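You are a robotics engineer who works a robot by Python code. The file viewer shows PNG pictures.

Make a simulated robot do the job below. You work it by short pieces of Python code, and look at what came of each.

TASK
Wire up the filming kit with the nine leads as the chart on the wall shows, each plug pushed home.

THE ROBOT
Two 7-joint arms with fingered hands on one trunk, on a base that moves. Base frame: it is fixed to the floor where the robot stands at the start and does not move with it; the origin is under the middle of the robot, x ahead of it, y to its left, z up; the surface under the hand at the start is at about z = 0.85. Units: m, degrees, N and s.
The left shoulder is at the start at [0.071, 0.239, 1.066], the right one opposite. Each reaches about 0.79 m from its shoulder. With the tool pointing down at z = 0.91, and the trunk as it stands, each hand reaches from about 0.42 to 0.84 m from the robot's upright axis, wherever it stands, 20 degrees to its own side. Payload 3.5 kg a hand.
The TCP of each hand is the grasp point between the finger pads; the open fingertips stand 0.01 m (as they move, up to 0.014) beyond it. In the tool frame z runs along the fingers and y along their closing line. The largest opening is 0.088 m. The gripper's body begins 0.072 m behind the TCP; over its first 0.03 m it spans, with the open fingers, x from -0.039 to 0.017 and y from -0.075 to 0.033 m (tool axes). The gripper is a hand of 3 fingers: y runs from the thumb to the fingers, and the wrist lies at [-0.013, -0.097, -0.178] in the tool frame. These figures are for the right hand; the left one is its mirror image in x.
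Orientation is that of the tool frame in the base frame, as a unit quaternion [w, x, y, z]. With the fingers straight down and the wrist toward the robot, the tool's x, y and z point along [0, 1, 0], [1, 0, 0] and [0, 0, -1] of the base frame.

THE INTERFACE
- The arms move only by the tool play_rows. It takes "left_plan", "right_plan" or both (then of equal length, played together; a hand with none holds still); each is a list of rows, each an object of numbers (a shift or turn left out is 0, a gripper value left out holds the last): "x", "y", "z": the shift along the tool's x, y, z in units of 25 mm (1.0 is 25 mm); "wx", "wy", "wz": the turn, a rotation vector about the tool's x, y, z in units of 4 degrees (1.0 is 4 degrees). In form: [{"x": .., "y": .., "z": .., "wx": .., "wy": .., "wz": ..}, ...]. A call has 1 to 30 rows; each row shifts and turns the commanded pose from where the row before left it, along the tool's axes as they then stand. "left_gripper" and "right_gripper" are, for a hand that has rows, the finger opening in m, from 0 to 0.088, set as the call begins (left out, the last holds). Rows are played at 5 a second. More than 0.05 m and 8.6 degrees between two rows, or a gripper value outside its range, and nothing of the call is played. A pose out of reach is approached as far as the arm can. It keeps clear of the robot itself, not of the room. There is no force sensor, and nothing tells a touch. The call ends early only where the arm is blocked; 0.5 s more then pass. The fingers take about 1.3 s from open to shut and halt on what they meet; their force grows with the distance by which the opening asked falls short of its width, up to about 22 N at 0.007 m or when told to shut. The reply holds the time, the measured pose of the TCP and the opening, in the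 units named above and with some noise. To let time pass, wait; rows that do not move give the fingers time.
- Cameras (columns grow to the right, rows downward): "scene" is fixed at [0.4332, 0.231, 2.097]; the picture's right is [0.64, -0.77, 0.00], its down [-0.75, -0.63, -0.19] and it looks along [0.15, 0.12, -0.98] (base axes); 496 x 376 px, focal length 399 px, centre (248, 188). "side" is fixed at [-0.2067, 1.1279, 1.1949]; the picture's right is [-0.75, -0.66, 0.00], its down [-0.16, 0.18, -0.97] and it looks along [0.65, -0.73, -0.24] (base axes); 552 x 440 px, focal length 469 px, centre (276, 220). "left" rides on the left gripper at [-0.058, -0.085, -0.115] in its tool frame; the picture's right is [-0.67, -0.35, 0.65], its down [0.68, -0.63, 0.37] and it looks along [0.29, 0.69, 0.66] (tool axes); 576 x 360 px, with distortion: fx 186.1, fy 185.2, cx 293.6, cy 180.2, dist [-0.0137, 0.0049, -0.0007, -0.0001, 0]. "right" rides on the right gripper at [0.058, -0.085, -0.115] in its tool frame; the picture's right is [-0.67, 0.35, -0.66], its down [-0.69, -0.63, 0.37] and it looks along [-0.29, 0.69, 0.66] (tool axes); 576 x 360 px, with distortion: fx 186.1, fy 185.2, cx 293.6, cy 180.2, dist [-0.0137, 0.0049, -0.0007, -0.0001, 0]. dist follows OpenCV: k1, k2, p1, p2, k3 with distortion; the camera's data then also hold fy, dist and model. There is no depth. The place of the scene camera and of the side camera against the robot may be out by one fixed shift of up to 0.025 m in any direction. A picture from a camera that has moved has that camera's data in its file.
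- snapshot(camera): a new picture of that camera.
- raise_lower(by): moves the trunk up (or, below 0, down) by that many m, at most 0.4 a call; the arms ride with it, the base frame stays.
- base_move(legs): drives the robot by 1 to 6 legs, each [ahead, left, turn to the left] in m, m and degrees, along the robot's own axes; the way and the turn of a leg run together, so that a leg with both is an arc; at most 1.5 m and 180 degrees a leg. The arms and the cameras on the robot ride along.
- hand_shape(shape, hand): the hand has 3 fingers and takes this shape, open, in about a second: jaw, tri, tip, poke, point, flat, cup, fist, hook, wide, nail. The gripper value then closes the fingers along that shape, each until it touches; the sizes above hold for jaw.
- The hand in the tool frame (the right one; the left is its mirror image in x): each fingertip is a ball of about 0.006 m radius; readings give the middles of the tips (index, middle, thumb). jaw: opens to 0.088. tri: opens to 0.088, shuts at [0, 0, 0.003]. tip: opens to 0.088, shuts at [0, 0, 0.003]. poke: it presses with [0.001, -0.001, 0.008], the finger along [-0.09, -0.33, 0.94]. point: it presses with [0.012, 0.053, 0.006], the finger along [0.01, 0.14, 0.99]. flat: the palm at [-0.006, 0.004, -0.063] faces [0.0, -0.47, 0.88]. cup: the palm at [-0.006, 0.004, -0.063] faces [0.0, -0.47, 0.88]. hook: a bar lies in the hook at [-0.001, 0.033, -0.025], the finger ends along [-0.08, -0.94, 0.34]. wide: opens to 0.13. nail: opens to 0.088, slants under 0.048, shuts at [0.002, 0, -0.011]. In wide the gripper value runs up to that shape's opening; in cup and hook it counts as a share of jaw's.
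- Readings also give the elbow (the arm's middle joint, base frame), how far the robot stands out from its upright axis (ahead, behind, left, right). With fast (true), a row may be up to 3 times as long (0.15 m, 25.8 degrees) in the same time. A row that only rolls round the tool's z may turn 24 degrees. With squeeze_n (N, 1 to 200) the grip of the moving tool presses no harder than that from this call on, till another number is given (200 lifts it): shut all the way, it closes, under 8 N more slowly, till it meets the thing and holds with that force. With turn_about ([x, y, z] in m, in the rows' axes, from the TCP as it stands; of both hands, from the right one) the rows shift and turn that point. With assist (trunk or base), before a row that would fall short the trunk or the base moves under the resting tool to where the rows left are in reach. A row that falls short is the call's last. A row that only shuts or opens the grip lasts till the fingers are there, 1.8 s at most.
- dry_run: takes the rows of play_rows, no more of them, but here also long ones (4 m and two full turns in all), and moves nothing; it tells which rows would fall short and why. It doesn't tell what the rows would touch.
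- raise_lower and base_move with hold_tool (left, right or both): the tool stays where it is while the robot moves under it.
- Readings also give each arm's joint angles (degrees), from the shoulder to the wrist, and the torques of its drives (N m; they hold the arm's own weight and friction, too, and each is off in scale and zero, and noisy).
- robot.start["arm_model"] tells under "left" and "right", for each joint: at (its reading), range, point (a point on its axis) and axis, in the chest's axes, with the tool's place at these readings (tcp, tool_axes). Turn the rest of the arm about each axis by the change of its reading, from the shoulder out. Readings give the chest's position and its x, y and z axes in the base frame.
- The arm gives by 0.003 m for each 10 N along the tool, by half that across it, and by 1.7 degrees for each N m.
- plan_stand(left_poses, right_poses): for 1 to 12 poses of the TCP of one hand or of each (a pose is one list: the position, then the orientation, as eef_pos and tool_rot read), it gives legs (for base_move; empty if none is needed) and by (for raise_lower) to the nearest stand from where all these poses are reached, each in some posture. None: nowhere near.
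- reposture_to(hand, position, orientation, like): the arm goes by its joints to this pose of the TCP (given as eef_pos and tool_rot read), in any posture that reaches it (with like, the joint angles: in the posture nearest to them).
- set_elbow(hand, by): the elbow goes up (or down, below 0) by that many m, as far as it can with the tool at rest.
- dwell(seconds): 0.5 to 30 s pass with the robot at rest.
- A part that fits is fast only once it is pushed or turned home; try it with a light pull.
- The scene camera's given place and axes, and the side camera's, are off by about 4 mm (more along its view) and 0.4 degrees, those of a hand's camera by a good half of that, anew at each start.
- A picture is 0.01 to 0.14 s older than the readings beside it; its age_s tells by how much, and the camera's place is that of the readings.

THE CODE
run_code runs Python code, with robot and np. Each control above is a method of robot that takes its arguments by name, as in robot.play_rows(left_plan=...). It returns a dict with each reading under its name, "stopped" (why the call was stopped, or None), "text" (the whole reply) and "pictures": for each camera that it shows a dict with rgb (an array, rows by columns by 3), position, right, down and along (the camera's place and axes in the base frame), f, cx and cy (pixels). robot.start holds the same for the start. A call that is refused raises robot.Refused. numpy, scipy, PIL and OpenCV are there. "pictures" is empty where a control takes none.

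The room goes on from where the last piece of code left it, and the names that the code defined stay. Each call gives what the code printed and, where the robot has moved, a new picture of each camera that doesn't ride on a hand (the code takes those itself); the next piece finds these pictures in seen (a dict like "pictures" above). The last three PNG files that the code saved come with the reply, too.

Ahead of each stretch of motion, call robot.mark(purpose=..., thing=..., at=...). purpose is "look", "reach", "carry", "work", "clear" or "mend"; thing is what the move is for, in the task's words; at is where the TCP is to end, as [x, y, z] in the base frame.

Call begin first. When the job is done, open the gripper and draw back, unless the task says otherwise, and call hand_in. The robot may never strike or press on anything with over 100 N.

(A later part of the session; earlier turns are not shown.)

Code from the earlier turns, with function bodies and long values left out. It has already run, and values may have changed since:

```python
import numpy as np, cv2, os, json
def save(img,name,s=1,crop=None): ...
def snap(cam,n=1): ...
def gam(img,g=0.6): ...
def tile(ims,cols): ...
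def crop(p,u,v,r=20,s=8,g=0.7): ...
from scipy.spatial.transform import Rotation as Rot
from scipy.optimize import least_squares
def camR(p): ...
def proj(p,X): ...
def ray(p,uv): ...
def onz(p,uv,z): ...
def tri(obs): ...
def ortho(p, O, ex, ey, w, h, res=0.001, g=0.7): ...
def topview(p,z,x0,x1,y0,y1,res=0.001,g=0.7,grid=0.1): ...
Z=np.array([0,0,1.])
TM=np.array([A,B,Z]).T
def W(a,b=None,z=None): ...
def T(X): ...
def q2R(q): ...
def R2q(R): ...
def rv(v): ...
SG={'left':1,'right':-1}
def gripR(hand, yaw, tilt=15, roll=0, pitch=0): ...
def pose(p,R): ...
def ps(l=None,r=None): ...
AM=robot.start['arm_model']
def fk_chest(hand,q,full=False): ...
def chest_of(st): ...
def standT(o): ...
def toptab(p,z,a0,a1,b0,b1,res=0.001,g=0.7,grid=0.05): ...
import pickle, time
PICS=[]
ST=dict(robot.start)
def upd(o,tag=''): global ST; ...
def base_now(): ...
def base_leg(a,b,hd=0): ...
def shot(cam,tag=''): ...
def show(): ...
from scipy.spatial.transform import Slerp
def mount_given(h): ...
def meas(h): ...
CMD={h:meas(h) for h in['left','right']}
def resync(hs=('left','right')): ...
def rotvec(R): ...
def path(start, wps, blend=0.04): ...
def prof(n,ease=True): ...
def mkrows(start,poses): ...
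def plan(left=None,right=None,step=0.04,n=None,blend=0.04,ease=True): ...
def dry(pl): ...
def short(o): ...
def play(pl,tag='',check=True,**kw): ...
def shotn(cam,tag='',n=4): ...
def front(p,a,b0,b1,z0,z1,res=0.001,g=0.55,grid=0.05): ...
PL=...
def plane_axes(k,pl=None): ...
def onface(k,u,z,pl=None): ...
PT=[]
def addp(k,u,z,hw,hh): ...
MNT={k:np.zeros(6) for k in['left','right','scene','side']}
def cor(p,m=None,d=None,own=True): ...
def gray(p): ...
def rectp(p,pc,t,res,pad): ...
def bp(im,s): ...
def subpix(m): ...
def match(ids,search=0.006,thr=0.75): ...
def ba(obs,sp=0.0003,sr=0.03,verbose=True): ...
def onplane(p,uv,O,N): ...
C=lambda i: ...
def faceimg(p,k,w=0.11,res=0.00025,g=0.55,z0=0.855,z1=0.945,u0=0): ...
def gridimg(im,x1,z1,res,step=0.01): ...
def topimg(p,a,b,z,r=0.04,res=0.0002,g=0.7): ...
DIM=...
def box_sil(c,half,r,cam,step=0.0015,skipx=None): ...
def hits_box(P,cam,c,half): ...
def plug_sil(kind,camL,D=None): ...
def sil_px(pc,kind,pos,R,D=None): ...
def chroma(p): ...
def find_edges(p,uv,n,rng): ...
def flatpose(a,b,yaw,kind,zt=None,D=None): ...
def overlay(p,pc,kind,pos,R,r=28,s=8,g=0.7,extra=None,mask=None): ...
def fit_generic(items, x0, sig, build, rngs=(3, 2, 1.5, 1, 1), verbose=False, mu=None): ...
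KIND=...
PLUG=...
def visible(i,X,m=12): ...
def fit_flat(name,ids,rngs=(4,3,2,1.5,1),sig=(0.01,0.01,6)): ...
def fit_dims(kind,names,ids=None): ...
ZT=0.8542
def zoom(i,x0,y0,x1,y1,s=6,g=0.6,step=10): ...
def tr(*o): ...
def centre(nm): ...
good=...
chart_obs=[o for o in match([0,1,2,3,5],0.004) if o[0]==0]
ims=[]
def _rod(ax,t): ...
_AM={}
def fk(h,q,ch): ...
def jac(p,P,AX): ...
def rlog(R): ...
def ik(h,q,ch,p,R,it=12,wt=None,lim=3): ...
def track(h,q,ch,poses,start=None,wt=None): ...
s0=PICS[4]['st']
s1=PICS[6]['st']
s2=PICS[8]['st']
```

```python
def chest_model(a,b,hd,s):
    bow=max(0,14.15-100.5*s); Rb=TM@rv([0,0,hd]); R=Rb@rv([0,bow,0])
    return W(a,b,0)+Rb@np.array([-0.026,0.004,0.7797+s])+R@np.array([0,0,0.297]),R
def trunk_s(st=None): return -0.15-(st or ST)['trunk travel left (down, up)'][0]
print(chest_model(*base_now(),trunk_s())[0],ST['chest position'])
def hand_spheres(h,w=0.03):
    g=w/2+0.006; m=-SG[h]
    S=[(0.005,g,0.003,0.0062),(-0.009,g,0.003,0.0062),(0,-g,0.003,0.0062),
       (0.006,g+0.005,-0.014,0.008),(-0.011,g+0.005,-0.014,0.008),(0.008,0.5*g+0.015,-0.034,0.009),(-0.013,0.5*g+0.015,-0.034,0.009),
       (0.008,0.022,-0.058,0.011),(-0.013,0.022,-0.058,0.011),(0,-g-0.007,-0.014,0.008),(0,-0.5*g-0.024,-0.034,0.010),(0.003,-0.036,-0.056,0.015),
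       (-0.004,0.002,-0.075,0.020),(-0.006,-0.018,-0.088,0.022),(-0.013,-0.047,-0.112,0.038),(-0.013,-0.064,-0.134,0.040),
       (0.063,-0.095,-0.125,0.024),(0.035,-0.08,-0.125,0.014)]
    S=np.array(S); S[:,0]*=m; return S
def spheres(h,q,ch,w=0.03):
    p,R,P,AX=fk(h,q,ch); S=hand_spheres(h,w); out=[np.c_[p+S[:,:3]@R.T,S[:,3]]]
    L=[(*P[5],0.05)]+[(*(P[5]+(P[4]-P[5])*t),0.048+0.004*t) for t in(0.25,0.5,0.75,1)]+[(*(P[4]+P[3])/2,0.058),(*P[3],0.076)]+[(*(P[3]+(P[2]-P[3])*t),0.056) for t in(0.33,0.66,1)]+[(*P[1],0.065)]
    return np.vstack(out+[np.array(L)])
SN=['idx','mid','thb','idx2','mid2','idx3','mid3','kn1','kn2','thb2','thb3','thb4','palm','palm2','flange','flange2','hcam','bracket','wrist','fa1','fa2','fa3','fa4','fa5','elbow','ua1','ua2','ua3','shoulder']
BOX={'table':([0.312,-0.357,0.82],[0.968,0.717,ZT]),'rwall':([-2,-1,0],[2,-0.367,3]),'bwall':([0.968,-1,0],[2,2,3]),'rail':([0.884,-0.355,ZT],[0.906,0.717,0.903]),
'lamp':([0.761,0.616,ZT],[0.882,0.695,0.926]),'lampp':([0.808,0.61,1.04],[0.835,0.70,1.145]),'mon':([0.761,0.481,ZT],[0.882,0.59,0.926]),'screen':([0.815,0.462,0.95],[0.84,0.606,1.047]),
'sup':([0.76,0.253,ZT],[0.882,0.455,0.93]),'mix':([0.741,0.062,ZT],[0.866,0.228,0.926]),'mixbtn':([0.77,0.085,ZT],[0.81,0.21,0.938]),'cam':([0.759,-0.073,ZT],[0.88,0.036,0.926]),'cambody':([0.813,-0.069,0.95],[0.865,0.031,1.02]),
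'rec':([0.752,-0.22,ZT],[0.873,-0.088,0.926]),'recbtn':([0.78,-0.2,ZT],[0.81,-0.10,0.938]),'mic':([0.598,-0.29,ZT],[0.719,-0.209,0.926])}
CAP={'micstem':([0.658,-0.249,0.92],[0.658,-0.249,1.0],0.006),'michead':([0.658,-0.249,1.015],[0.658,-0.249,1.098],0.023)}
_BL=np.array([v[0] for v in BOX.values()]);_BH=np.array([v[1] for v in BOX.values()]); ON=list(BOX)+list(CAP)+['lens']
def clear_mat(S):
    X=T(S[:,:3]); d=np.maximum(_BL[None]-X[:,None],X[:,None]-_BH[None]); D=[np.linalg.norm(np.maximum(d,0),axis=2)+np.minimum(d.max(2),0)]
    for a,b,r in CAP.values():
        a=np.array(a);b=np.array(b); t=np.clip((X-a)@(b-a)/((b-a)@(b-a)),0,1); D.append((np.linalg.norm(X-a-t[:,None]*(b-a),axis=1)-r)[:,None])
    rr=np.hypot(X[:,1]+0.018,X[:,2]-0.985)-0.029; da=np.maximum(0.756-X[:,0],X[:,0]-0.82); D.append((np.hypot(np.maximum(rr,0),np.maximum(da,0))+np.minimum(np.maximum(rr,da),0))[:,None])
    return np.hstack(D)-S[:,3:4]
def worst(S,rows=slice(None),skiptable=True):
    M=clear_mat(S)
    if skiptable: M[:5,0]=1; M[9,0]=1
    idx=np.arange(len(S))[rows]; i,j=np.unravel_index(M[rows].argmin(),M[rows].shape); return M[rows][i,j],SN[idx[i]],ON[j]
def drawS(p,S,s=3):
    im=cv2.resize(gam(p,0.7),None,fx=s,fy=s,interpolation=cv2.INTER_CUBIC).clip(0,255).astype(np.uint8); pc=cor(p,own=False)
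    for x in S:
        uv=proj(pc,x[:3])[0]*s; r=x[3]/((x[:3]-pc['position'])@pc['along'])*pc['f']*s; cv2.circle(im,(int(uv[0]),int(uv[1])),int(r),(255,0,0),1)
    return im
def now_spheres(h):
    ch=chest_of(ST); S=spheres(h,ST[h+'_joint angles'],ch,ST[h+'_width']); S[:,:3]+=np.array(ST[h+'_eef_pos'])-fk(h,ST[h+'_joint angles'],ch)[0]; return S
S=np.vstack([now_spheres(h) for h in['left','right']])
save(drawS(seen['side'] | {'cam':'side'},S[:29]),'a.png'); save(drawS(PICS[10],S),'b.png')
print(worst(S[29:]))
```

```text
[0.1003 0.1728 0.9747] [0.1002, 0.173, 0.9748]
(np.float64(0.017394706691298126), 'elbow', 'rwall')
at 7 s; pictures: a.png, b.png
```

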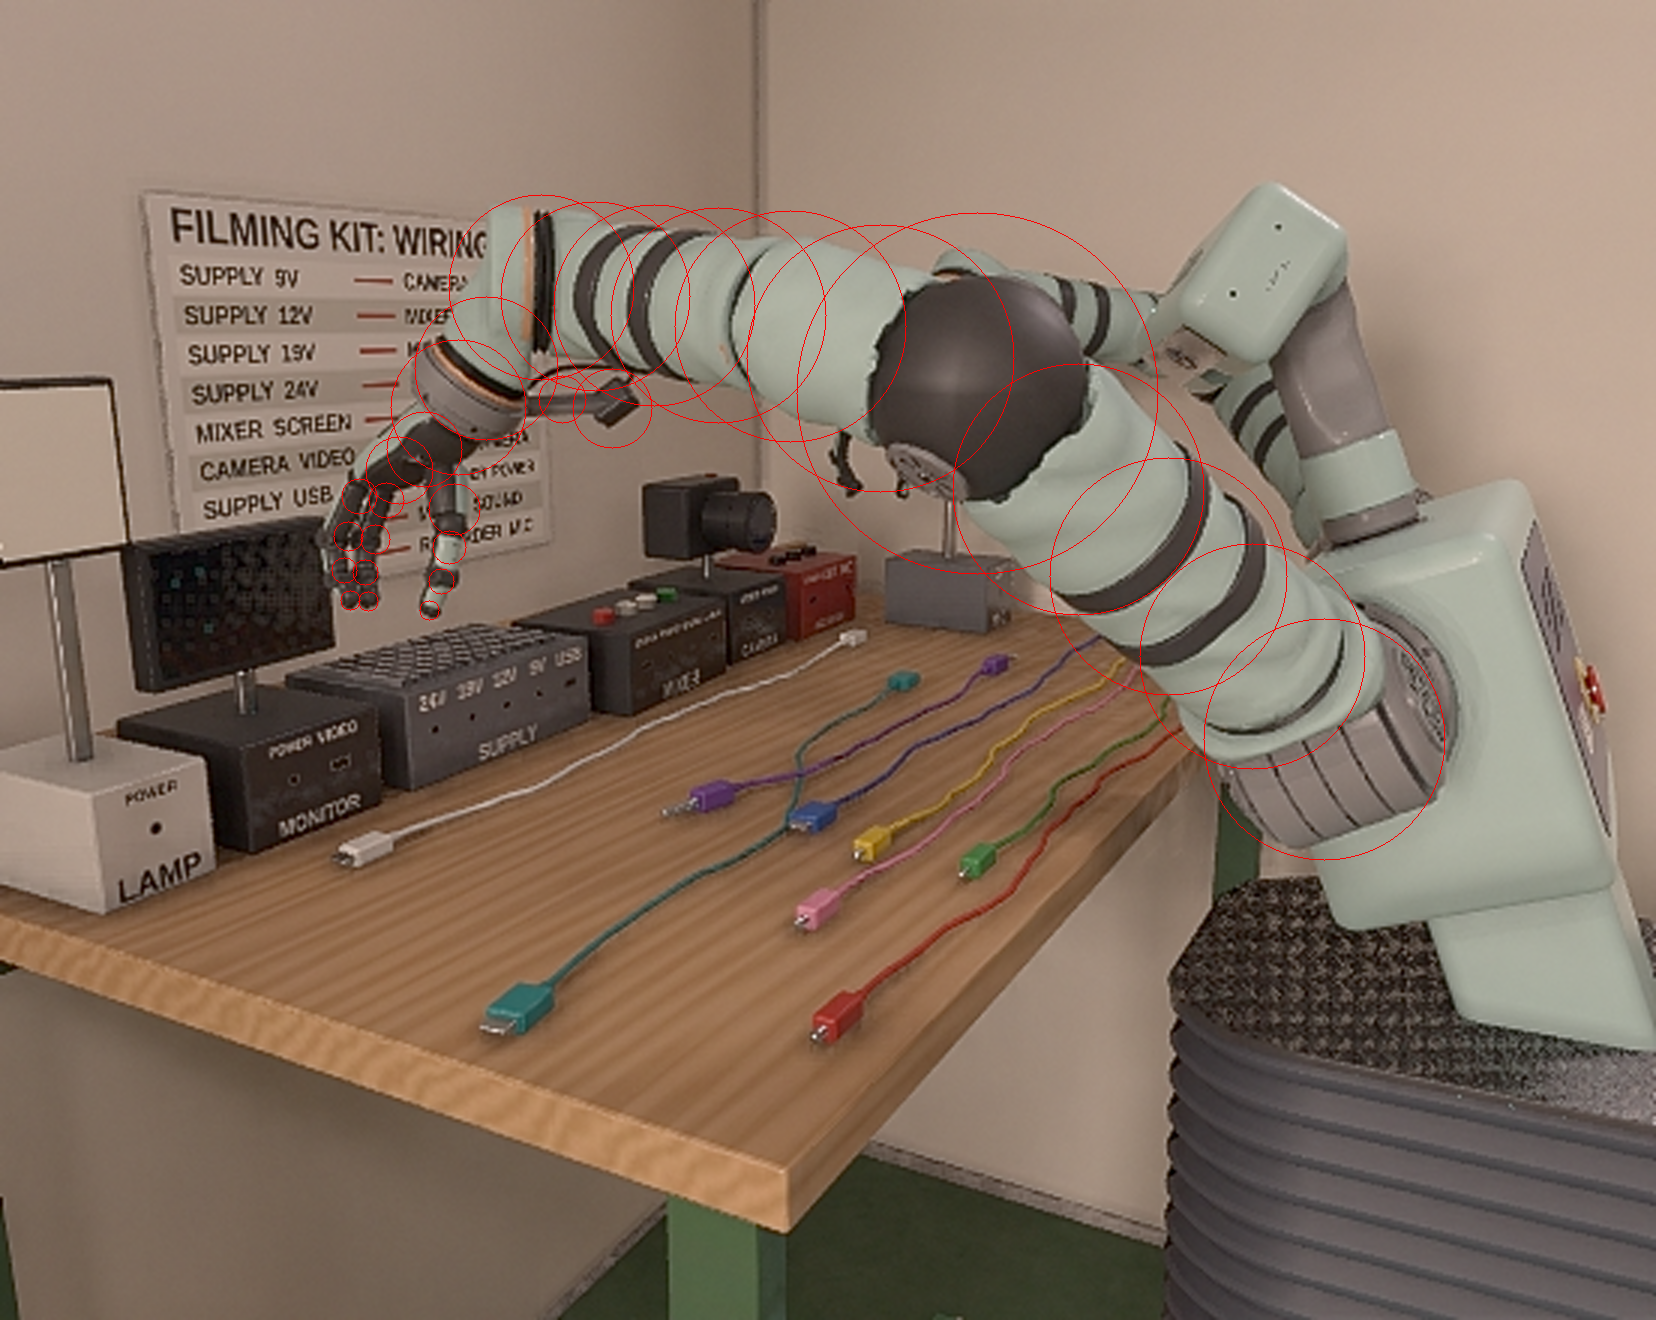

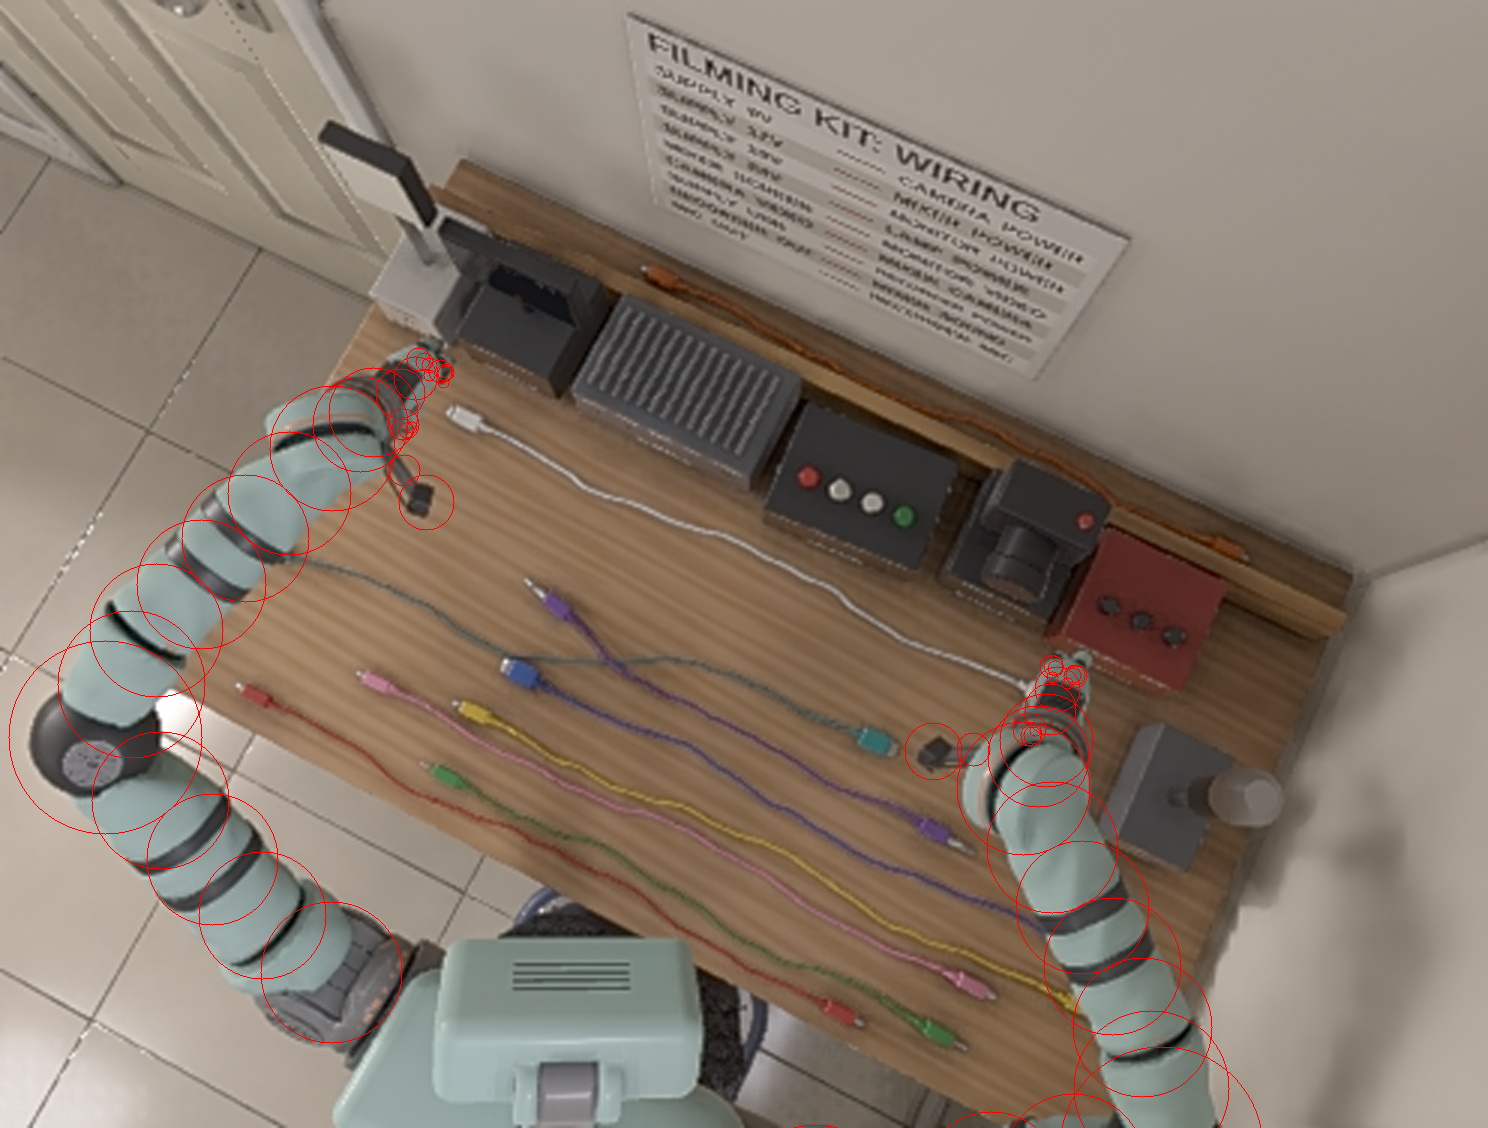

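```python
import copy
def hand_spheres(h,w=0.03):
    g=w/2+0.006; m=-SG[h]
    S=[(0.005,g,0.003,0.0062),(-0.009,g,0.003,0.0062),(0,-g,0.003,0.0062),
       (0.006,0.8*g+0.011,-0.012,0.008),(-0.011,0.8*g+0.011,-0.012,0.008),(0.008,0.5*g+0.021,-0.032,0.009),(-0.013,0.5*g+0.021,-0.032,0.009),
       (0.008,0.022,-0.058,0.011),(-0.013,0.022,-0.058,0.011),(0,-g-0.007,-0.014,0.008),(0,-0.5*g-0.024,-0.034,0.010),(0.003,-0.036,-0.056,0.014),
       (-0.004,0.002,-0.075,0.020),(-0.006,-0.018,-0.088,0.022),(-0.013,-0.052,-0.118,0.036),(-0.013,-0.070,-0.142,0.038),
       (0.062,-0.093,-0.123,0.021),(0.035,-0.08,-0.125,0.014)]
    S=np.array(S); S[:,0]*=m; return S
def spheres(h,q,ch,w=0.03,tcp=None):
    p,R,P,AX=fk(h,q,ch); S=hand_spheres(h,w); out=[np.c_[p+S[:,:3]@R.T,S[:,3]]]
    L=[(*P[5],0.05)]+[(*(P[5]+(P[4]-P[5])*t),0.047+0.004*t) for t in(0.25,0.5,0.75,1)]+[(*(P[4]+P[3])/2,0.056),(*P[3],0.066)]+[(*(P[3]+(P[2]-P[3])*t),0.055) for t in(0.33,0.66,1)]+[(*P[1],0.065)]
    S=np.vstack(out+[np.array(L)])
    if tcp is not None: S[:,:3]+=tcp-p
    return S
ZS=0.8927
SOCK={'lamp POWER':('lamp',0.0068),'mon POWER':('mon',0.0222),'mon VIDEO':('mon',-0.016),'sup 24V':('sup',0.0748),'sup 19V':('sup',0.0367),'sup 12V':('sup',-0.0014),'sup 9V':('sup',-0.0394),'sup USB':('sup',-0.0774),
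'mix SCREEN':('mix',0.050),'mix POWER':('mix',0.012),'mix SOUND':('mix',-0.026),'mix CAMERA':('mix',-0.064),'cam VIDEO':('cam',0.015),'cam POWER':('cam',-0.023),'rec POWER':('rec',0.033),'rec OUT':('rec',-0.005),'rec MIC':('rec',-0.043),'mic OUT':('mic',0.0)}
PL['mic']=[0.599,0,-0.249]
def sockpose(s,back=0,roll=0,up=0):
    k,u=SOCK[s]; O,U,N=plane_axes(k); R=np.array([N,U,Z]).T
    return O+U*u+Z*(ZS+up)-N*back,R@rv([roll,0,0])
def grasp_rel(h,kind,tilt=18,g=0.0195,gap=0.0003):
    Rr=TM.T@gripR(h,0,tilt); ht=0.006+gap+0.005*np.sin(np.radians(tilt))
    return np.array([-g,0,ht-DIM[kind]['H']/2])-Rr@np.array([0,-0.0006,0.003]),Rr     # tool in plug frame
def compose(a,b): return a[0]+a[1]@b[0],a[1]@b[1]
def inv(a): return -a[1].T@a[0],a[1].T
def up(pz,dz=0,da=0,db=0): return pz[0]+W(da,db,dz),pz[1]
TILTS={'usb':18,'hdmi':16,'dc':18,'mini':18,'big':18}
def pickpose(h,nm,**k):
    kind=KIND[nm[:-1]]; return compose(flatpose(*PLUG[nm],kind),grasp_rel(h,kind,k.pop('tilt',TILTS[kind]),**k))
def inspose(h,kind,s,back=0,roll=0,upz=0): return compose(sockpose(s,back,roll,upz),grasp_rel(h,kind,TILTS[kind]))
HS=['left','right']
class Sim:
    def __init__(s):
        s.base=list(base_now()); s.s=trunk_s(); s.q={h:np.array(ST[h+'_joint angles']) for h in HS}; s.t={h:CMD[h] for h in HS}; s.w={h:ST[h+'_width'] for h in HS}; s.quiet=False; s.log=[]
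        ch=s.ch(); s.off={h:ch[1].T@(np.array(ST[h+'_eef_pos'])-fk(h,s.q[h],ch)[0]) for h in HS}
    def copy(s): return copy.deepcopy(s)
    def ch(s): return chest_model(*s.base,s.s)
    def _begin(s): s.rec={h:dict(e=0,m=999,q4=999,c=(9,'',''),ca=(9,'',''),sv=9) for h in HS}; s.aa=9
    def _step(s,move=HS):
        ch=s.ch(); SS={}
        for h in HS:
            r=s.rec[h]
            if h in move:
                s.q[h],e=ik(h,s.q[h],ch,s.t[h][0]-ch[1]@s.off[h],s.t[h][1]); r['e']=max(r['e'],e)
            rg=_AM[h][5]; mm=np.minimum(s.q[h]-rg[:,0],rg[:,1]-s.q[h])
            if mm.min()<r['m']: r['m']=mm.min(); r['j']=mm.argmin()+1
            r['q4']=min(r['q4'],s.q[h][3]); x,R,P,AX=fk(h,s.q[h],ch); r['sv']=min(r['sv'],np.linalg.svd(jac(x,P,AX))[1][-1])
            SS[h]=S=spheres(h,s.q[h],ch,s.w[h],s.t[h][0]); r['c']=min(r['c'],worst(S,slice(0,14))); r['ca']=min(r['ca'],worst(S,slice(14,None)))
        a,b=SS['left'],SS['right']; s.aa=min(s.aa,(np.linalg.norm(a[:,None,:3]-b[None,:,:3],axis=2)-a[:,None,3]-b[None,:,3]).min())
    def _end(s,tag,hs=HS):
        s.log.append((tag,s.rec,s.aa))
        if s.quiet: return
        print('%s | arms apart %.0f'%(tag,s.aa*1000))
        for h in hs:
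            r=s.rec[h]; print('   %s%s lim %.0f(j%d) q4 %.0f sv %.3f hand %.0f %s/%s arm %.0f %s/%s q %s el %s'%(h[0],' ERR %.0fmm'%(r['e']*1000) if r['e']>0.001 else '',r['m'],r['j'],r['q4'],r['sv'],r['c'][0]*1000,*r['c'][1:],r['ca'][0]*1000,*r['ca'][1:],np.round(s.q[h]).astype(int),np.round(T(fk(h,s.q[h],s.ch())[2][3]),2)))
    def move(s,left=None,right=None,tag='move',blend=0.04,w=None):
        fs={h:path(s.t[h],wp,blend) for h,wp in(('left',left),('right',right)) if wp}; n=int(max(v[1] for v in fs.values())/0.02)+2; s._begin()
        if w:
            for h in fs: s.w[h]=w
        for u in np.linspace(0,1,n)[1:]:
            for h,(f,Ln) in fs.items(): s.t[h]=f(u*Ln)
            s._step(list(fs))
        s._end(tag,list(fs)); return s
    def go(s,a=None,b=None,hd=None,tr=None,hold=(),tag='base'):
        b0=np.array(s.base+[s.s]); b1=np.array([b0[i] if v is None else v for i,v in enumerate((a,b,hd,tr))]); s._begin()
        n=int(max(np.abs((b1-b0)*[1,1,0.01,1]).max()/0.02,1))+2
        for u in np.linspace(0,1,n)[1:]:
            o=(W(s.base[0],s.base[1],s.s),rv([0,0,s.base[2]])); x=b0+(b1-b0)*u; s.base=list(x[:3]); s.s=x[3]; o2=(W(x[0],x[1],x[3]),rv([0,0,x[2]]))
            for h in HS:
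                if h not in hold: s.t[h]=compose(o2,compose(inv(o),s.t[h]))
            s._step()
        s._end(tag+str(np.round(b1,3))); return s
    def elbow(s,h,by):
        ch=s.ch(); z0=fk(h,s.q[h],ch)[2][3][2]; s._begin()
        for i in range(60):
            x,R,P,AX=fk(h,s.q[h],ch); nv=np.linalg.svd(jac(x,P,AX))[2][-1]; dz=fk(h,s.q[h]+nv,ch)[2][3][2]-P[3][2]; rem=z0+by-P[3][2]
            if abs(rem)<0.002 or abs(dz)<1e-4: break
            s.q[h]=s.q[h]+nv*np.clip(rem/dz,-4,4); s._step([h])
        s._end('elbow',[h]); return s
def free(h,a,b,z,yaw,tilt=18,roll=0): return W(a,b,z),gripR(h,yaw,tilt,roll)
s=Sim()
gl,gr=pickpose('left','whiteL'),pickpose('right','whiteR')
s.move([up(gl,0.04),gl],[up(gr,0.04),gr],'pick',w=0.036); s.w={h:0.016 for h in HS}
s.move([up(gl,0.04),free('left',0.64,0.42,0.95,30)],[up(gr,0.04),free('right',0.66,0.02,0.95,-45)],'lift')
s1=s.copy()
s.go(0.065,0.27,0)
s.move([free('left',0.66,0.45,0.93,0)],[inspose('right','usb','sup USB',0.03,0,0.02),inspose('right','usb','sup USB',0.015)],'to sup')
s.move(None,[inspose('right','usb','sup USB',-0.003)],'push')
```

```text
pick | arms apart 341
   l lim 7(j2) q4 83 sv 0.063 hand 19 mid3/mon arm 88 hcam/table q [-25 140  34  89 103 -49  48] el [0.34 0.57 1.13]
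   r lim 12(j7) q4 100 sv 0.107 hand 7 mid3/rec arm 26 elbow/rwall q [ 127   73  -99  104 -137   85 -148] el [ 0.41 -0.28  1.09]
lift | arms apart 314
   l lim 8(j2) q4 87 sv 0.065 hand 24 mid3/mon arm 99 flange/mon q [-23 128  56  98 140 -57 -21] el [0.3  0.61 1.12]
   r ERR 6mm lim 3(j7) q4 103 sv 0.066 hand 12 mid3/rec arm 27 elbow/rwall q [ 160   66 -125  109  -96   47 -169] el [ 0.37 -0.23  1.19]
base[ 0.065  0.27   0.    -0.08 ] | arms apart 314
   l lim 19(j2) q4 98 sv 0.077 hand 90 mid/mon arm 105 shoulder/table q [-23 128  56  98 140 -57 -21] el [0.31 0.74 1.12]
   r ERR 6mm lim 3(j7) q4 109 sv 0.066 hand 51 mid/mix arm 91 elbow/rwall q [ 160   66 -125  109  -96   47 -169] el [ 0.38 -0.1   1.19]
to sup | arms apart 107
   l lim 4(j5) q4 88 sv 0.077 hand 84 mid/sup arm 105 shoulder/table q [-39 141  70  88 160 -62 -52] el [0.37 0.69 1.11]
   r ERR 66mm lim 1(j7) q4 101 sv 0.008 hand 18 mid/sup arm 68 flange/mix q [ 152   46 -131  101  -96    5 -171] el [ 0.44 -0.01  1.18]
push | arms apart 112
   r ERR 70mm lim 1(j7) q4 99 sv 0.007 hand -1 mid/sup arm 56 flange/mix q [ 150   45 -131   99  -96    4 -171] el [ 0.45 -0.    1.17]
at 7 s; pictures: none, as the robot has not moved
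```

```python
rng=np.random.default_rng(0)
def iks(h,ch,pose,n=150,tol=5e-4):
    rg=_AM[h][5]; out=[]
    for i in range(n):
        q,e=ik(h,rng.uniform(rg[:,0]+15,rg[:,1]-15),ch,*pose,it=45)
        if e<tol: out.append(q)
    return np.array(out)
def margin(h,q): rg=_AM[h][5]; return np.minimum(q-rg[:,0],rg[:,1]-q)
t0=time.time()
for h,ch,pa,pb in[('left',chest_model(0.06,0.3,0,-0.1),up(pickpose('left','purpleL'),0.08,0.0,0.15),inspose('left','hdmi','mon VIDEO')),('right',chest_model(0.06,0.3,0,-0.1),up(pickpose('right','purpleR'),0.08),inspose('right','hdmi','mix SCREEN'))]:
    Q=iks(h,ch,pa,200); f,Ln=path(pa,[pb]); ps_=[f(u*Ln) for u in np.linspace(0,1,25)]; res=[]
    for q in Q:
        QQ,E=track(h,q,ch,ps_); m=np.array([margin(h,x) for x in QQ]); 
        el=T(fk(h,q,ch)[2][3]); c=min(worst(spheres(h,x,ch),slice(14,None))[0] for x in QQ[::6])
        res.append((m.min() if E.max()<1e-3 else -1,q,QQ[-1],el,T(fk(h,QQ[-1],ch)[2][3]),c))
    res.sort(key=lambda r:-r[0]); print(h,len(Q))
    for r in res[:22]: print(round(r[0]),np.round(r[1]).astype(int),np.round(r[2]).astype(int),np.round(r[3],2),np.round(r[4],2),round(r[5],3))
print(time.time()-t0)
```

```text
left 70
12 [ 119   85  -58  132  122 -119   94] [  96   62  -37   72  136 -102  -31] [0.38 0.77 1.05] [0.46 0.71 0.95] 0.032
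12 [ 132   88  -73  132  119 -110   90] [106  68 -57  72 144 -90 -39] [0.36 0.77 1.08] [0.45 0.72 0.99] 0.053
12 [ 139   88  -81  132  117 -106   89] [110  70 -66  72 147 -86 -43] [0.36 0.77 1.09] [0.45 0.72 1.01] 0.053
11 [152  89 -97 132 115 -99  86] [118  71 -80  72 153 -80 -48] [0.34 0.76 1.11] [0.44 0.72 1.03] 0.053
10 [153  89 -98 132 115 -99  86] [119  71 -81  72 154 -80 -49] [0.34 0.76 1.11] [0.44 0.72 1.03] 0.053
9 [ 156   88 -102  132  114  -97   85] [120  71 -84  72 155 -79 -50] [0.34 0.76 1.12] [0.44 0.72 1.04] 0.053
7 [ 161   88 -108  132  114  -94   84] [123  72 -88  72 157 -77 -52] [0.33 0.76 1.12] [0.44 0.72 1.05] 0.053
6 [ 162   88 -109  132  114  -94   84] [123  72 -89  72 158 -77 -52] [0.33 0.76 1.13] [0.44 0.72 1.05] 0.053
6 [ 164   87 -111  132  113  -93   84] [124  72 -90  72 158 -76 -53] [0.33 0.76 1.13] [0.44 0.72 1.05] 0.053
6 [ 164   87 -112  132  113  -93   83] [124  72 -91  72 158 -76 -53] [0.33 0.76 1.13] [0.44 0.72 1.05] 0.053
5 [ 165   87 -112  132  113  -93   83] [124  72 -91  72 159 -76 -53] [0.33 0.76 1.13] [0.44 0.72 1.05] 0.053
3 [  98   74  -30  131  135 -148  110] [  90   31   14   71  127 -161    3] [0.42 0.75 0.99] [0.5  0.6  0.87] -0.082
3 [  96   72  -28  130  138 -153  114] [  90   31   14   71  127 -161    3] [0.43 0.75 0.98] [0.5  0.6  0.87] -0.082
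3 [ 167   87 -115  132  113  -91   83] [125  72 -92  72 159 -76 -54] [0.33 0.76 1.13] [0.44 0.72 1.05] 0.053
3 [  95   70  -25  130  144 -161  120] [  90   31   14   71  127 -161    3] [0.43 0.74 0.97] [0.5  0.6  0.87] -0.082
-1 [ 123   86  -62  132 -137  116 -165] [ 151   75 -136  111 -118    6 -172] [0.38 0.77 1.06] [0.39 0.72 1.12] 0.021
-1 [  12  140   38  124 -102   74 -150] [ -27  146   35   75 -154  -63  -92] [0.28 0.72 1.16] [0.38 0.71 1.11] 0.058
-1 [  17  144   31  125  -97   68 -149] [ -27  146   36   76 -155  -63  -92] [0.27 0.71 1.18] [0.38 0.71 1.11] 0.058
-1 [ 10 139  41 124 118 -76  72] [-58 144  93  70 156 -74 -55] [0.28 0.72 1.16] [0.4  0.72 1.04] 0.073
-1 [ -44  131  101  123  116 -107   85] [-57 143  91  71 156 -72 -55] [0.34 0.76 1.07] [0.4  0.72 1.04] 0.074
-1 [   8  138   43  124 -106   78 -151] [ -26  145   35   76 -154  -63  -93] [0.29 0.73 1.15] [0.38 0.71 1.11] 0.059
-1 [  5 137  47 124 118 -80  74] [-57 143  91  70 156 -73 -55] [0.29 0.73 1.15] [0.4  0.72 1.04] 0.074
right 131
15 [  51  100   11  129  127 -130   91] [  91   32   -7   79  118 -132   -4] [ 0.28 -0.22  1.  ] [0.5  0.01 0.87] -0.056
14 [  54   97   10  130  130 -135   94] [  90   25    1   79  118 -143    2] [ 0.29 -0.22  0.99] [0.5  0.04 0.86] -0.072
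14 [  54   96   10  130  130 -136   95] [  90   24    2   79  118 -145    3] [ 0.29 -0.22  0.99] [0.5  0.04 0.86] -0.074
13 [  77  115  -22  131  121 -106   80] [  94   44  -25   79  122 -112  -13] [ 0.24 -0.21  1.06] [ 0.5  -0.04  0.91] -0.012
13 [  78  115  -24  131  121 -106   80] [  94   44  -26   79  123 -111  -13] [ 0.24 -0.21  1.06] [ 0.5  -0.04  0.91] -0.01
13 [  81  115  -26  131  121 -107   80] [  95   46  -28   79  123 -108  -14] [ 0.24 -0.21  1.06] [ 0.5  -0.04  0.92] -0.004
12 [  86  114  -31  132  121 -108   81] [  96   48  -31   79  124 -105  -16] [ 0.24 -0.21  1.06] [ 0.49 -0.05  0.92] 0.004
12 [  87  114  -31  132  121 -108   81] [  96   48  -32   79  125 -105  -16] [ 0.24 -0.21  1.05] [ 0.49 -0.05  0.93] 0.005
12 [  56   95   10  130  131 -139   96] [  91   21    6   79  119 -152    7] [ 0.3  -0.22  0.98] [0.5  0.06 0.86] -0.081
11 [ 104  113  -48  133  120 -110   82] [102  54 -46  80 130 -93 -22] [ 0.25 -0.21  1.05] [ 0.49 -0.07  0.96] 0.039
11 [ 106  113  -50  133  120 -110   82] [103  55 -47  80 130 -92 -23] [ 0.25 -0.21  1.05] [ 0.49 -0.07  0.96] 0.043
11 [ 106  113  -50  133  120 -110   82] [103  55 -47  80 130 -92 -23] [ 0.25 -0.21  1.05] [ 0.49 -0.07  0.96] 0.043
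6 [160 -14 106 133 -66 -81 -71] [ 155   -3  138   80  -47 -112  -95] [0.39 0.27 1.11] [0.43 0.23 1.1 ] 0.062
5 [ 165  113 -111  133  117 -114   83] [129  63 -92  80 151 -66 -44] [ 0.25 -0.22  1.04] [ 0.46 -0.07  1.06] 0.062
5 [  57   93   10  130 -159  142  167] [  94   44  -25   79 -129  111   95] [ 0.3  -0.22  0.97] [ 0.5  -0.04  0.91] -0.026
5 [158 -14 104 133  68  83  62] [156  -1 142  79  59 109  13] [0.39 0.27 1.11] [0.43 0.22 1.11] 0.062
5 [  57   93   10  130 -159  143  167] [  94   44  -25   79 -130  111   95] [ 0.31 -0.22  0.97] [ 0.5  -0.04  0.91] -0.027
5 [150 -15  96 134 -59 -92 -66] [ 150   -7  129   80  -34 -122  -89] [0.41 0.27 1.08] [0.44 0.24 1.08] 0.062
4 [  56   93   10  130 -158  142  168] [  94   44  -26   79 -129  110   95] [ 0.3  -0.22  0.97] [ 0.5  -0.04  0.91] -0.025
4 [  56   93   10  130 -158  142  168] [  95   44  -26   79 -129  110   95] [ 0.3  -0.22  0.97] [ 0.5  -0.04  0.91] -0.024
4 [  57   93   10  130 -160  144  166] [  94   44  -25   79 -130  111   95] [ 0.31 -0.22  0.97] [ 0.5  -0.04  0.91] -0.028
4 [ 166  113 -112  133  117 -114   83] [129  63 -93  80 152 -66 -44] [ 0.25 -0.22  1.04] [ 0.46 -0.07  1.06] 0.062
32.699918031692505
at 7 s; pictures: none, as the robot has not moved
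```

```python
def swing(h,q0,q1,ch,w=0.04):
    p0=fk(h,q0,ch)[0];p1=fk(h,q1,ch)[0]; dev=0; low=9; c=(9,)
    for u in np.linspace(0,1,41):
        q=np.array(q0)*(1-u)+np.array(q1)*u; p=fk(h,q,ch)[0]; d=p1-p0; t=np.clip((p-p0)@d/max(d@d,1e-9),0,1); dev=max(dev,np.linalg.norm(p-p0-t*d)); low=min(low,p[2]); c=min(c,worst(spheres(h,q,ch,w),skiptable=False))
        if round(u*40)%8==0: print('   ',np.round(T(p),2),end='')
    print('\n dev',round(dev,3),'low',round(low-min(p0[2],p1[2]),3),c)
s=Sim().go(0.066,0.29,0); ch=s.ch()
for h,pose_,qg in[('right',free('right',0.66,0.0,1.03,-90),[135,75,-85,100,125,-100,80]),('left',free('left',0.66,0.58,1.03,90),[135,75,-85,100,125,-100,80])]:
    q1,e=ik(h,qg,ch,*pose_,it=40); print(h,np.round(q1),e,T(fk(h,q1,ch)[2][3])); swing(h,s.q[h],q1,ch); s.q[h]=q1; s.t[h]=pose_
s.move([up(gl,0.04),gl],[up(gr,0.04),gr],'pick',w=0.034); s.w={h:0.016 for h in HS}
s.move([up(gl,0.04),free('left',0.64,0.50,0.95,30),free('left',0.66,0.47,0.93,0)],[up(gr,0.04),free('right',0.66,0.10,0.95,-45),inspose('right','usb','sup USB',0.03,0,0.02),inspose('right','usb','sup USB',0.015)],'to sup')
s.move(None,[inspose('right','usb','sup USB',-0.003)],'push')
s2=s.copy()
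```

```text
base[ 0.066  0.29   0.    -0.08 ] | arms apart 341
   l lim 12(j2) q4 81 sv 0.075 hand 81 idx3/lampp arm 99 shoulder/table q [ -8 135  39  81 127 -74  38] el [0.31 0.73 1.15]
   r lim 10(j7) q4 99 sv 0.110 hand 39 mid2/lens arm 47 elbow/rwall q [ 143   75  -94   99 -125   99 -162] el [ 0.39 -0.13  1.14]
right [ 139.   83.  -86.  102.  116. -109.   76.] 3.558558351883208e-08 [ 0.3711 -0.1556  1.1236]
    [0.68 0.06 1.02]    [0.66 0.21 1.07]    [0.67 0.24 1.22]    [0.75 0.13 1.26]    [0.76 0.02 1.14]    [0.66 0.   1.03]
 dev 0.289 low -0.002 (np.float64(0.05024502420477203), 'idx', 'lens')
left [ 139.   83.  -87.  102.  116. -109.   76.] 2.607526488186063e-08 [0.3725 0.7378 1.1258]
    [0.68 0.7  1.02]    [0.63 0.78 1.03]    [0.61 0.8  1.  ]    [0.64 0.74 0.97]    [0.66 0.65 0.98]    [0.66 0.58 1.03]
 dev 0.128 low -0.055 (np.float64(0.08166494424937754), 'idx2', 'lamp')
pick | arms apart 330
   l lim 32(j1) q4 103 sv 0.110 hand 19 mid3/mon arm 88 hcam/table q [121  76 -91 108  92 -90  84] el [0.42 0.73 1.07]
   r lim 33(j1) q4 101 sv 0.097 hand 8 mid3/rec arm 75 flange/lens q [115  93 -90 103  90 -74  57] el [ 0.35 -0.2   1.06]
to sup | arms apart 127
   l lim 23(j5) q4 100 sv 0.095 hand 24 mid3/mon arm 90 shoulder/table q [111  80 -69 100 141 -72 -32] el [0.4  0.75 1.05]
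   r lim 31(j4) q4 79 sv 0.082 hand 12 mid3/rec arm 61 flange/mix q [114  50 -70  79 126 -69 -23] el [ 0.5  -0.04  1.03]
push | arms apart 133
   r lim 37(j5) q4 73 sv 0.079 hand 1 mid/sup arm 55 flange/mix q [114  47 -70  73 127 -70 -27] el [ 0.5  -0.03  1.03]
at 7 s; pictures: none, as the robot has not moved
```

```python
for z in(0,0.05,0.1,0.15): print(z,T(onz(C(4),(1190/2.5,665/2.5),z)),T(onz(C(4),(1430/2.5,535/2.5),z)),T(onz(C(4),(1075/2.5,724/2.5),z)),'wheel',T(onz(C(4),(1303/2.5,648/2.5),z)))
save(zoom(4,380,170,576,320,7,0.5),'a.png')
```

```text
0 [0.3205 0.4663 0.    ] [0.3143 0.0691 0.    ] [0.3302 0.7024 0.    ] wheel [0.2676 0.3213 0.    ]
0.05 [0.3188 0.4683 0.05  ] [0.3129 0.0866 0.05  ] [0.3282 0.6952 0.05  ] wheel [0.2679 0.3289 0.05  ]
0.1 [0.3171 0.4703 0.1   ] [0.3114 0.104  0.1   ] [0.3261 0.688  0.1   ] wheel [0.2683 0.3366 0.1   ]
0.15 [0.3154 0.4723 0.15  ] [0.31   0.1215 0.15  ] [0.324  0.6808 0.15  ] wheel [0.2687 0.3442 0.15  ]
at 7 s; pictures: a.png
```

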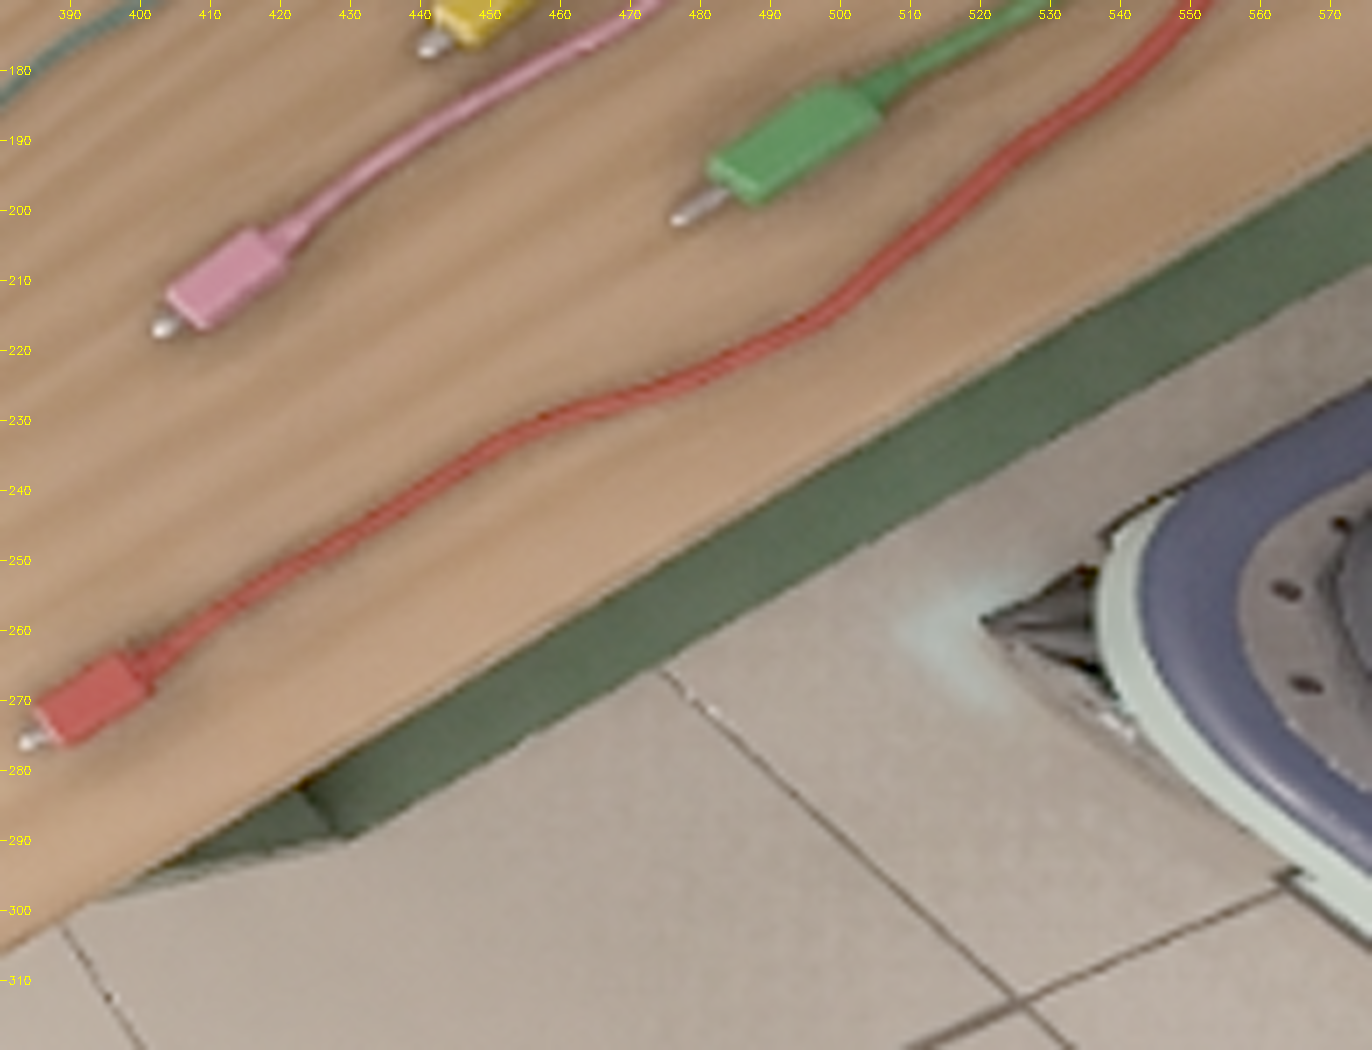

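```python
def go(a,b,hd=0,hold=None,legs=None):
    kw={} if hold is None else dict(hold_tool=hold)
    o=upd(robot.base_move(legs=legs or [base_leg(a,b,hd)],**kw),'base'); resync(); return o
def trunk(s,hold=None):
    kw={} if hold is None else dict(hold_tool=hold)
    o=upd(robot.raise_lower(by=float(s-trunk_s()),**kw),'trunk'); resync(); return o
def mark(purpose,thing,p): robot.mark(purpose=purpose,thing=thing,at=[round(float(v),4) for v in p])
mark('reach','plugs of the white USB lead',gr[0])
go(0.06,0.29); show()
for h,pose_ in[('right',free('right',0.67,-0.01,1.03,-90)),('left',free('left',0.67,0.57,1.03,90))]:
    q1,e=ik(h,[139,83,-86,102,116,-109,76],chest_of(ST),*pose_,it=40)
    mark('reach','%s plug of the white USB lead'%h,(gl if h=='left' else gr)[0])
    try:
        o=upd(robot.reposture_to(hand=h,position=pose_[0].tolist(),orientation=R2q(pose_[1]),like=q1.tolist()),'repost'); resync([h]); print(h,'ok')
    except robot.Refused as ex: print(h,'refused',ex)
show()
```

```text
t 8.6 base [0.056 0.296 0.1  ] trunk [-0.071, 0.383] chest [0.1463 0.2947 0.9739] bow 22.3 out [0.677, 0.265, 0.52, 0.488]
left [0.6787 0.7027 1.0131] w 0.0405 elbow [0.2988 0.7373 1.1494] q [-8.5, 134.7, 39.5, 81.0, 126.5, -73.9, 38.2]
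right [0.6794 0.0637 1.0117] w 0.0396 elbow [ 0.3859 -0.1239  1.1379] q [143.0, 75.4, -94.2, 98.7, -125.4, 99.2, -161.7]
right ok
left ok
t 17.4 base [0.056 0.295 0.1  ] trunk [-0.071, 0.383] chest [0.1478 0.2928 0.9717] bow 22.5 out [0.667, 0.265, 0.504, 0.52]
left [0.6703 0.5696 1.029 ] w 0.0405 elbow [0.3789 0.728  1.1244] q [137.3, 79.1, -83.4, 98.8, 116.4, -110.7, 76.4]
right [ 0.6699 -0.0104  1.0295] w 0.0397 elbow [ 0.3686 -0.1538  1.1152] q [136.5, 83.1, -83.3, 99.1, 115.2, -109.4, 72.5]
at 17 s; pictures: scene, side
```

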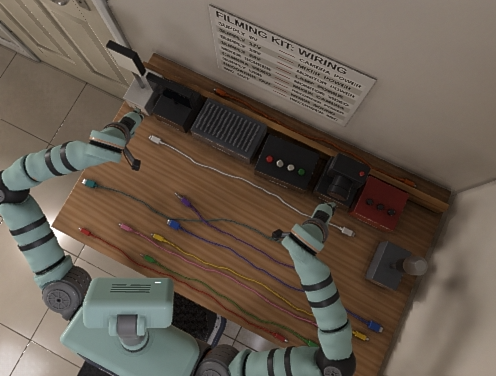

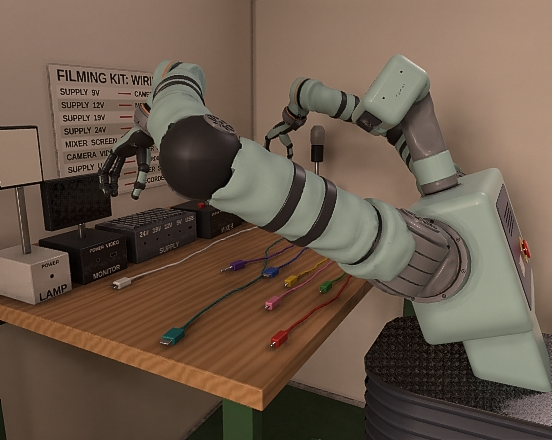

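```python
la=shotn('left','w3'); ra=shotn('right','w3')
def safe(left=None,right=None,w=None,hm=0.002,am=0.012,blend=0.04,quiet=False):
    s=Sim(); s.quiet=quiet
    if w is not None: s.w.update(w)
    s.move(left,right,'check',blend); rec=s.log[-1][1]
    for h,wp in(('left',left),('right',right)):
        if wp and(rec[h]['e']>0.002 or rec[h]['c'][0]<hm or rec[h]['ca'][0]<am): raise RuntimeError('unsafe '+h+str(rec[h]))
    if s.aa<0.015: raise RuntimeError('arms too near')
def mv(left=None,right=None,tag='',step=0.04,blend=0.04,hm=0.002,am=0.012,n=None,quiet=True,**kw):
    w={h:kw[h+'_gripper'] for h in HS if kw.get(h+'_gripper',0)>0.005}
    safe(left,right,w,hm,am,blend,quiet)
    return play(plan(left,right,step,n,blend),tag,**kw)
gl,gr=pickpose('left','whiteL'),pickpose('right','whiteR')
mark('reach','both plugs of the white USB lead',gl[0])
mv([up(gl,0.03)],[up(gr,0.07,-0.003),up(gr,0.03)],'hover',left_gripper=0.032,right_gripper=0.032,quiet=False)
l=shotn('left','w4'); r=shotn('right','w4')
for h in HS: print(h,mount_given(h)[0],mount_given(h)[2],ST[h+'_fingertips'])
def mount_true(h):
    t,R,_,_=mount_given(h); m=MNT[h]; return t+R@m[:3],R@rv(m[3:])
def campose(pc): return pc['position'],camR(pc)
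def toolpose(p): return compose(campose(cor(p)),inv(mount_true(p['cam'])))
def tips_overlay(p,r=45,s=8,g=0.6,extra=None):
    h=p['cam']; pc=cor(p); tp=toolpose(p); c0=proj(pc,tp[0]+tp[1]@[SG[h]*0.008,0,0.003])[0]; u,v=int(round(c0[0])),int(round(c0[1])); im=crop(p,u,v,r,s,g).astype(np.uint8).copy()
    for t in p['st'][h+'_fingertips']:
        X=tp[0]+tp[1]@np.array(t); q=(proj(pc,X)[0]-[u-r,v-r])*s; rad=0.006/((X-pc['position'])@pc['along'])*pc['f']*s
        cv2.circle(im,(int(q[0]),int(q[1])),int(rad),(255,255,0),1)
    for kind,pos,R in(extra or[]):
        P,uv,n,it=sil_px(pc,kind,pos,R)
        for q,t in zip(uv,it):
            x=(q-[u-r,v-r])*s; cv2.circle(im,(int(x[0]),int(x[1])),1,(255,0,0) if t else (0,255,0),-1)
    return im
save(np.hstack([tips_overlay(l,55,7,extra=[('usb',*flatpose(*PLUG['whiteL'],'usb'))]),tips_overlay(r,55,7,extra=[('usb',*flatpose(*PLUG['whiteR'],'usb'))])]),'a.png')
save(np.vstack([gam(l),gam(r)]),'b.png',2)
for p in(l,r): print(p['cam'],'cam-tool minus cmd',T(toolpose(p)[0]-CMD[p['cam']][0])*1000,T(rotvec(toolpose(p)[1]@CMD[p['cam']][1].T)),p['age_s'])
```

```text
check | arms apart 330
   l lim 34(j1) q4 100 sv 0.114 hand 20 mid3/mon arm 90 shoulder/table q [122  76 -87 105  97 -95  81] el [0.41 0.73 1.08]
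   r lim 36(j1) q4 98 sv 0.102 hand 9 mid3/rec arm 77 flange/lens q [116  92 -85 100  95 -80  55] el [ 0.34 -0.19  1.07]
  hover left at [0.6988 0.5547 0.8951] err mm [-1.6  3.4  0.2] deg [-0.   -0.11  0.19] w 0.0331
  hover right at [ 0.705  -0.1025  0.8925] err mm [ 2.3  0.4 -2.4] deg [ 0.12  0.09 -0.19] w 0.031
left [-0.0581 -0.086  -0.1166] [0.0009 0.0012 0.0005] [[-0.0054, 0.0219, 0.003], [0.0088, 0.0224, 0.0033], [0.0002, -0.0216, 0.0015]]
right [ 0.0583 -0.0839 -0.1162] [0.0004 0.0007 0.0008] [[0.0054, 0.0218, 0.0037], [-0.0089, 0.0216, 0.0039], [0.0001, -0.0221, 0.0022]]
left cam-tool minus cmd [-0.0133  1.7401  0.1699] [ 0.1191 -0.0139  0.0303] 0.027
right cam-tool minus cmd [ 1.4993 -0.0947 -0.4206] [ 0.0554  0.1269 -0.2732] 0.042
at 19 s; pictures: scene, side, a.png, b.png
```

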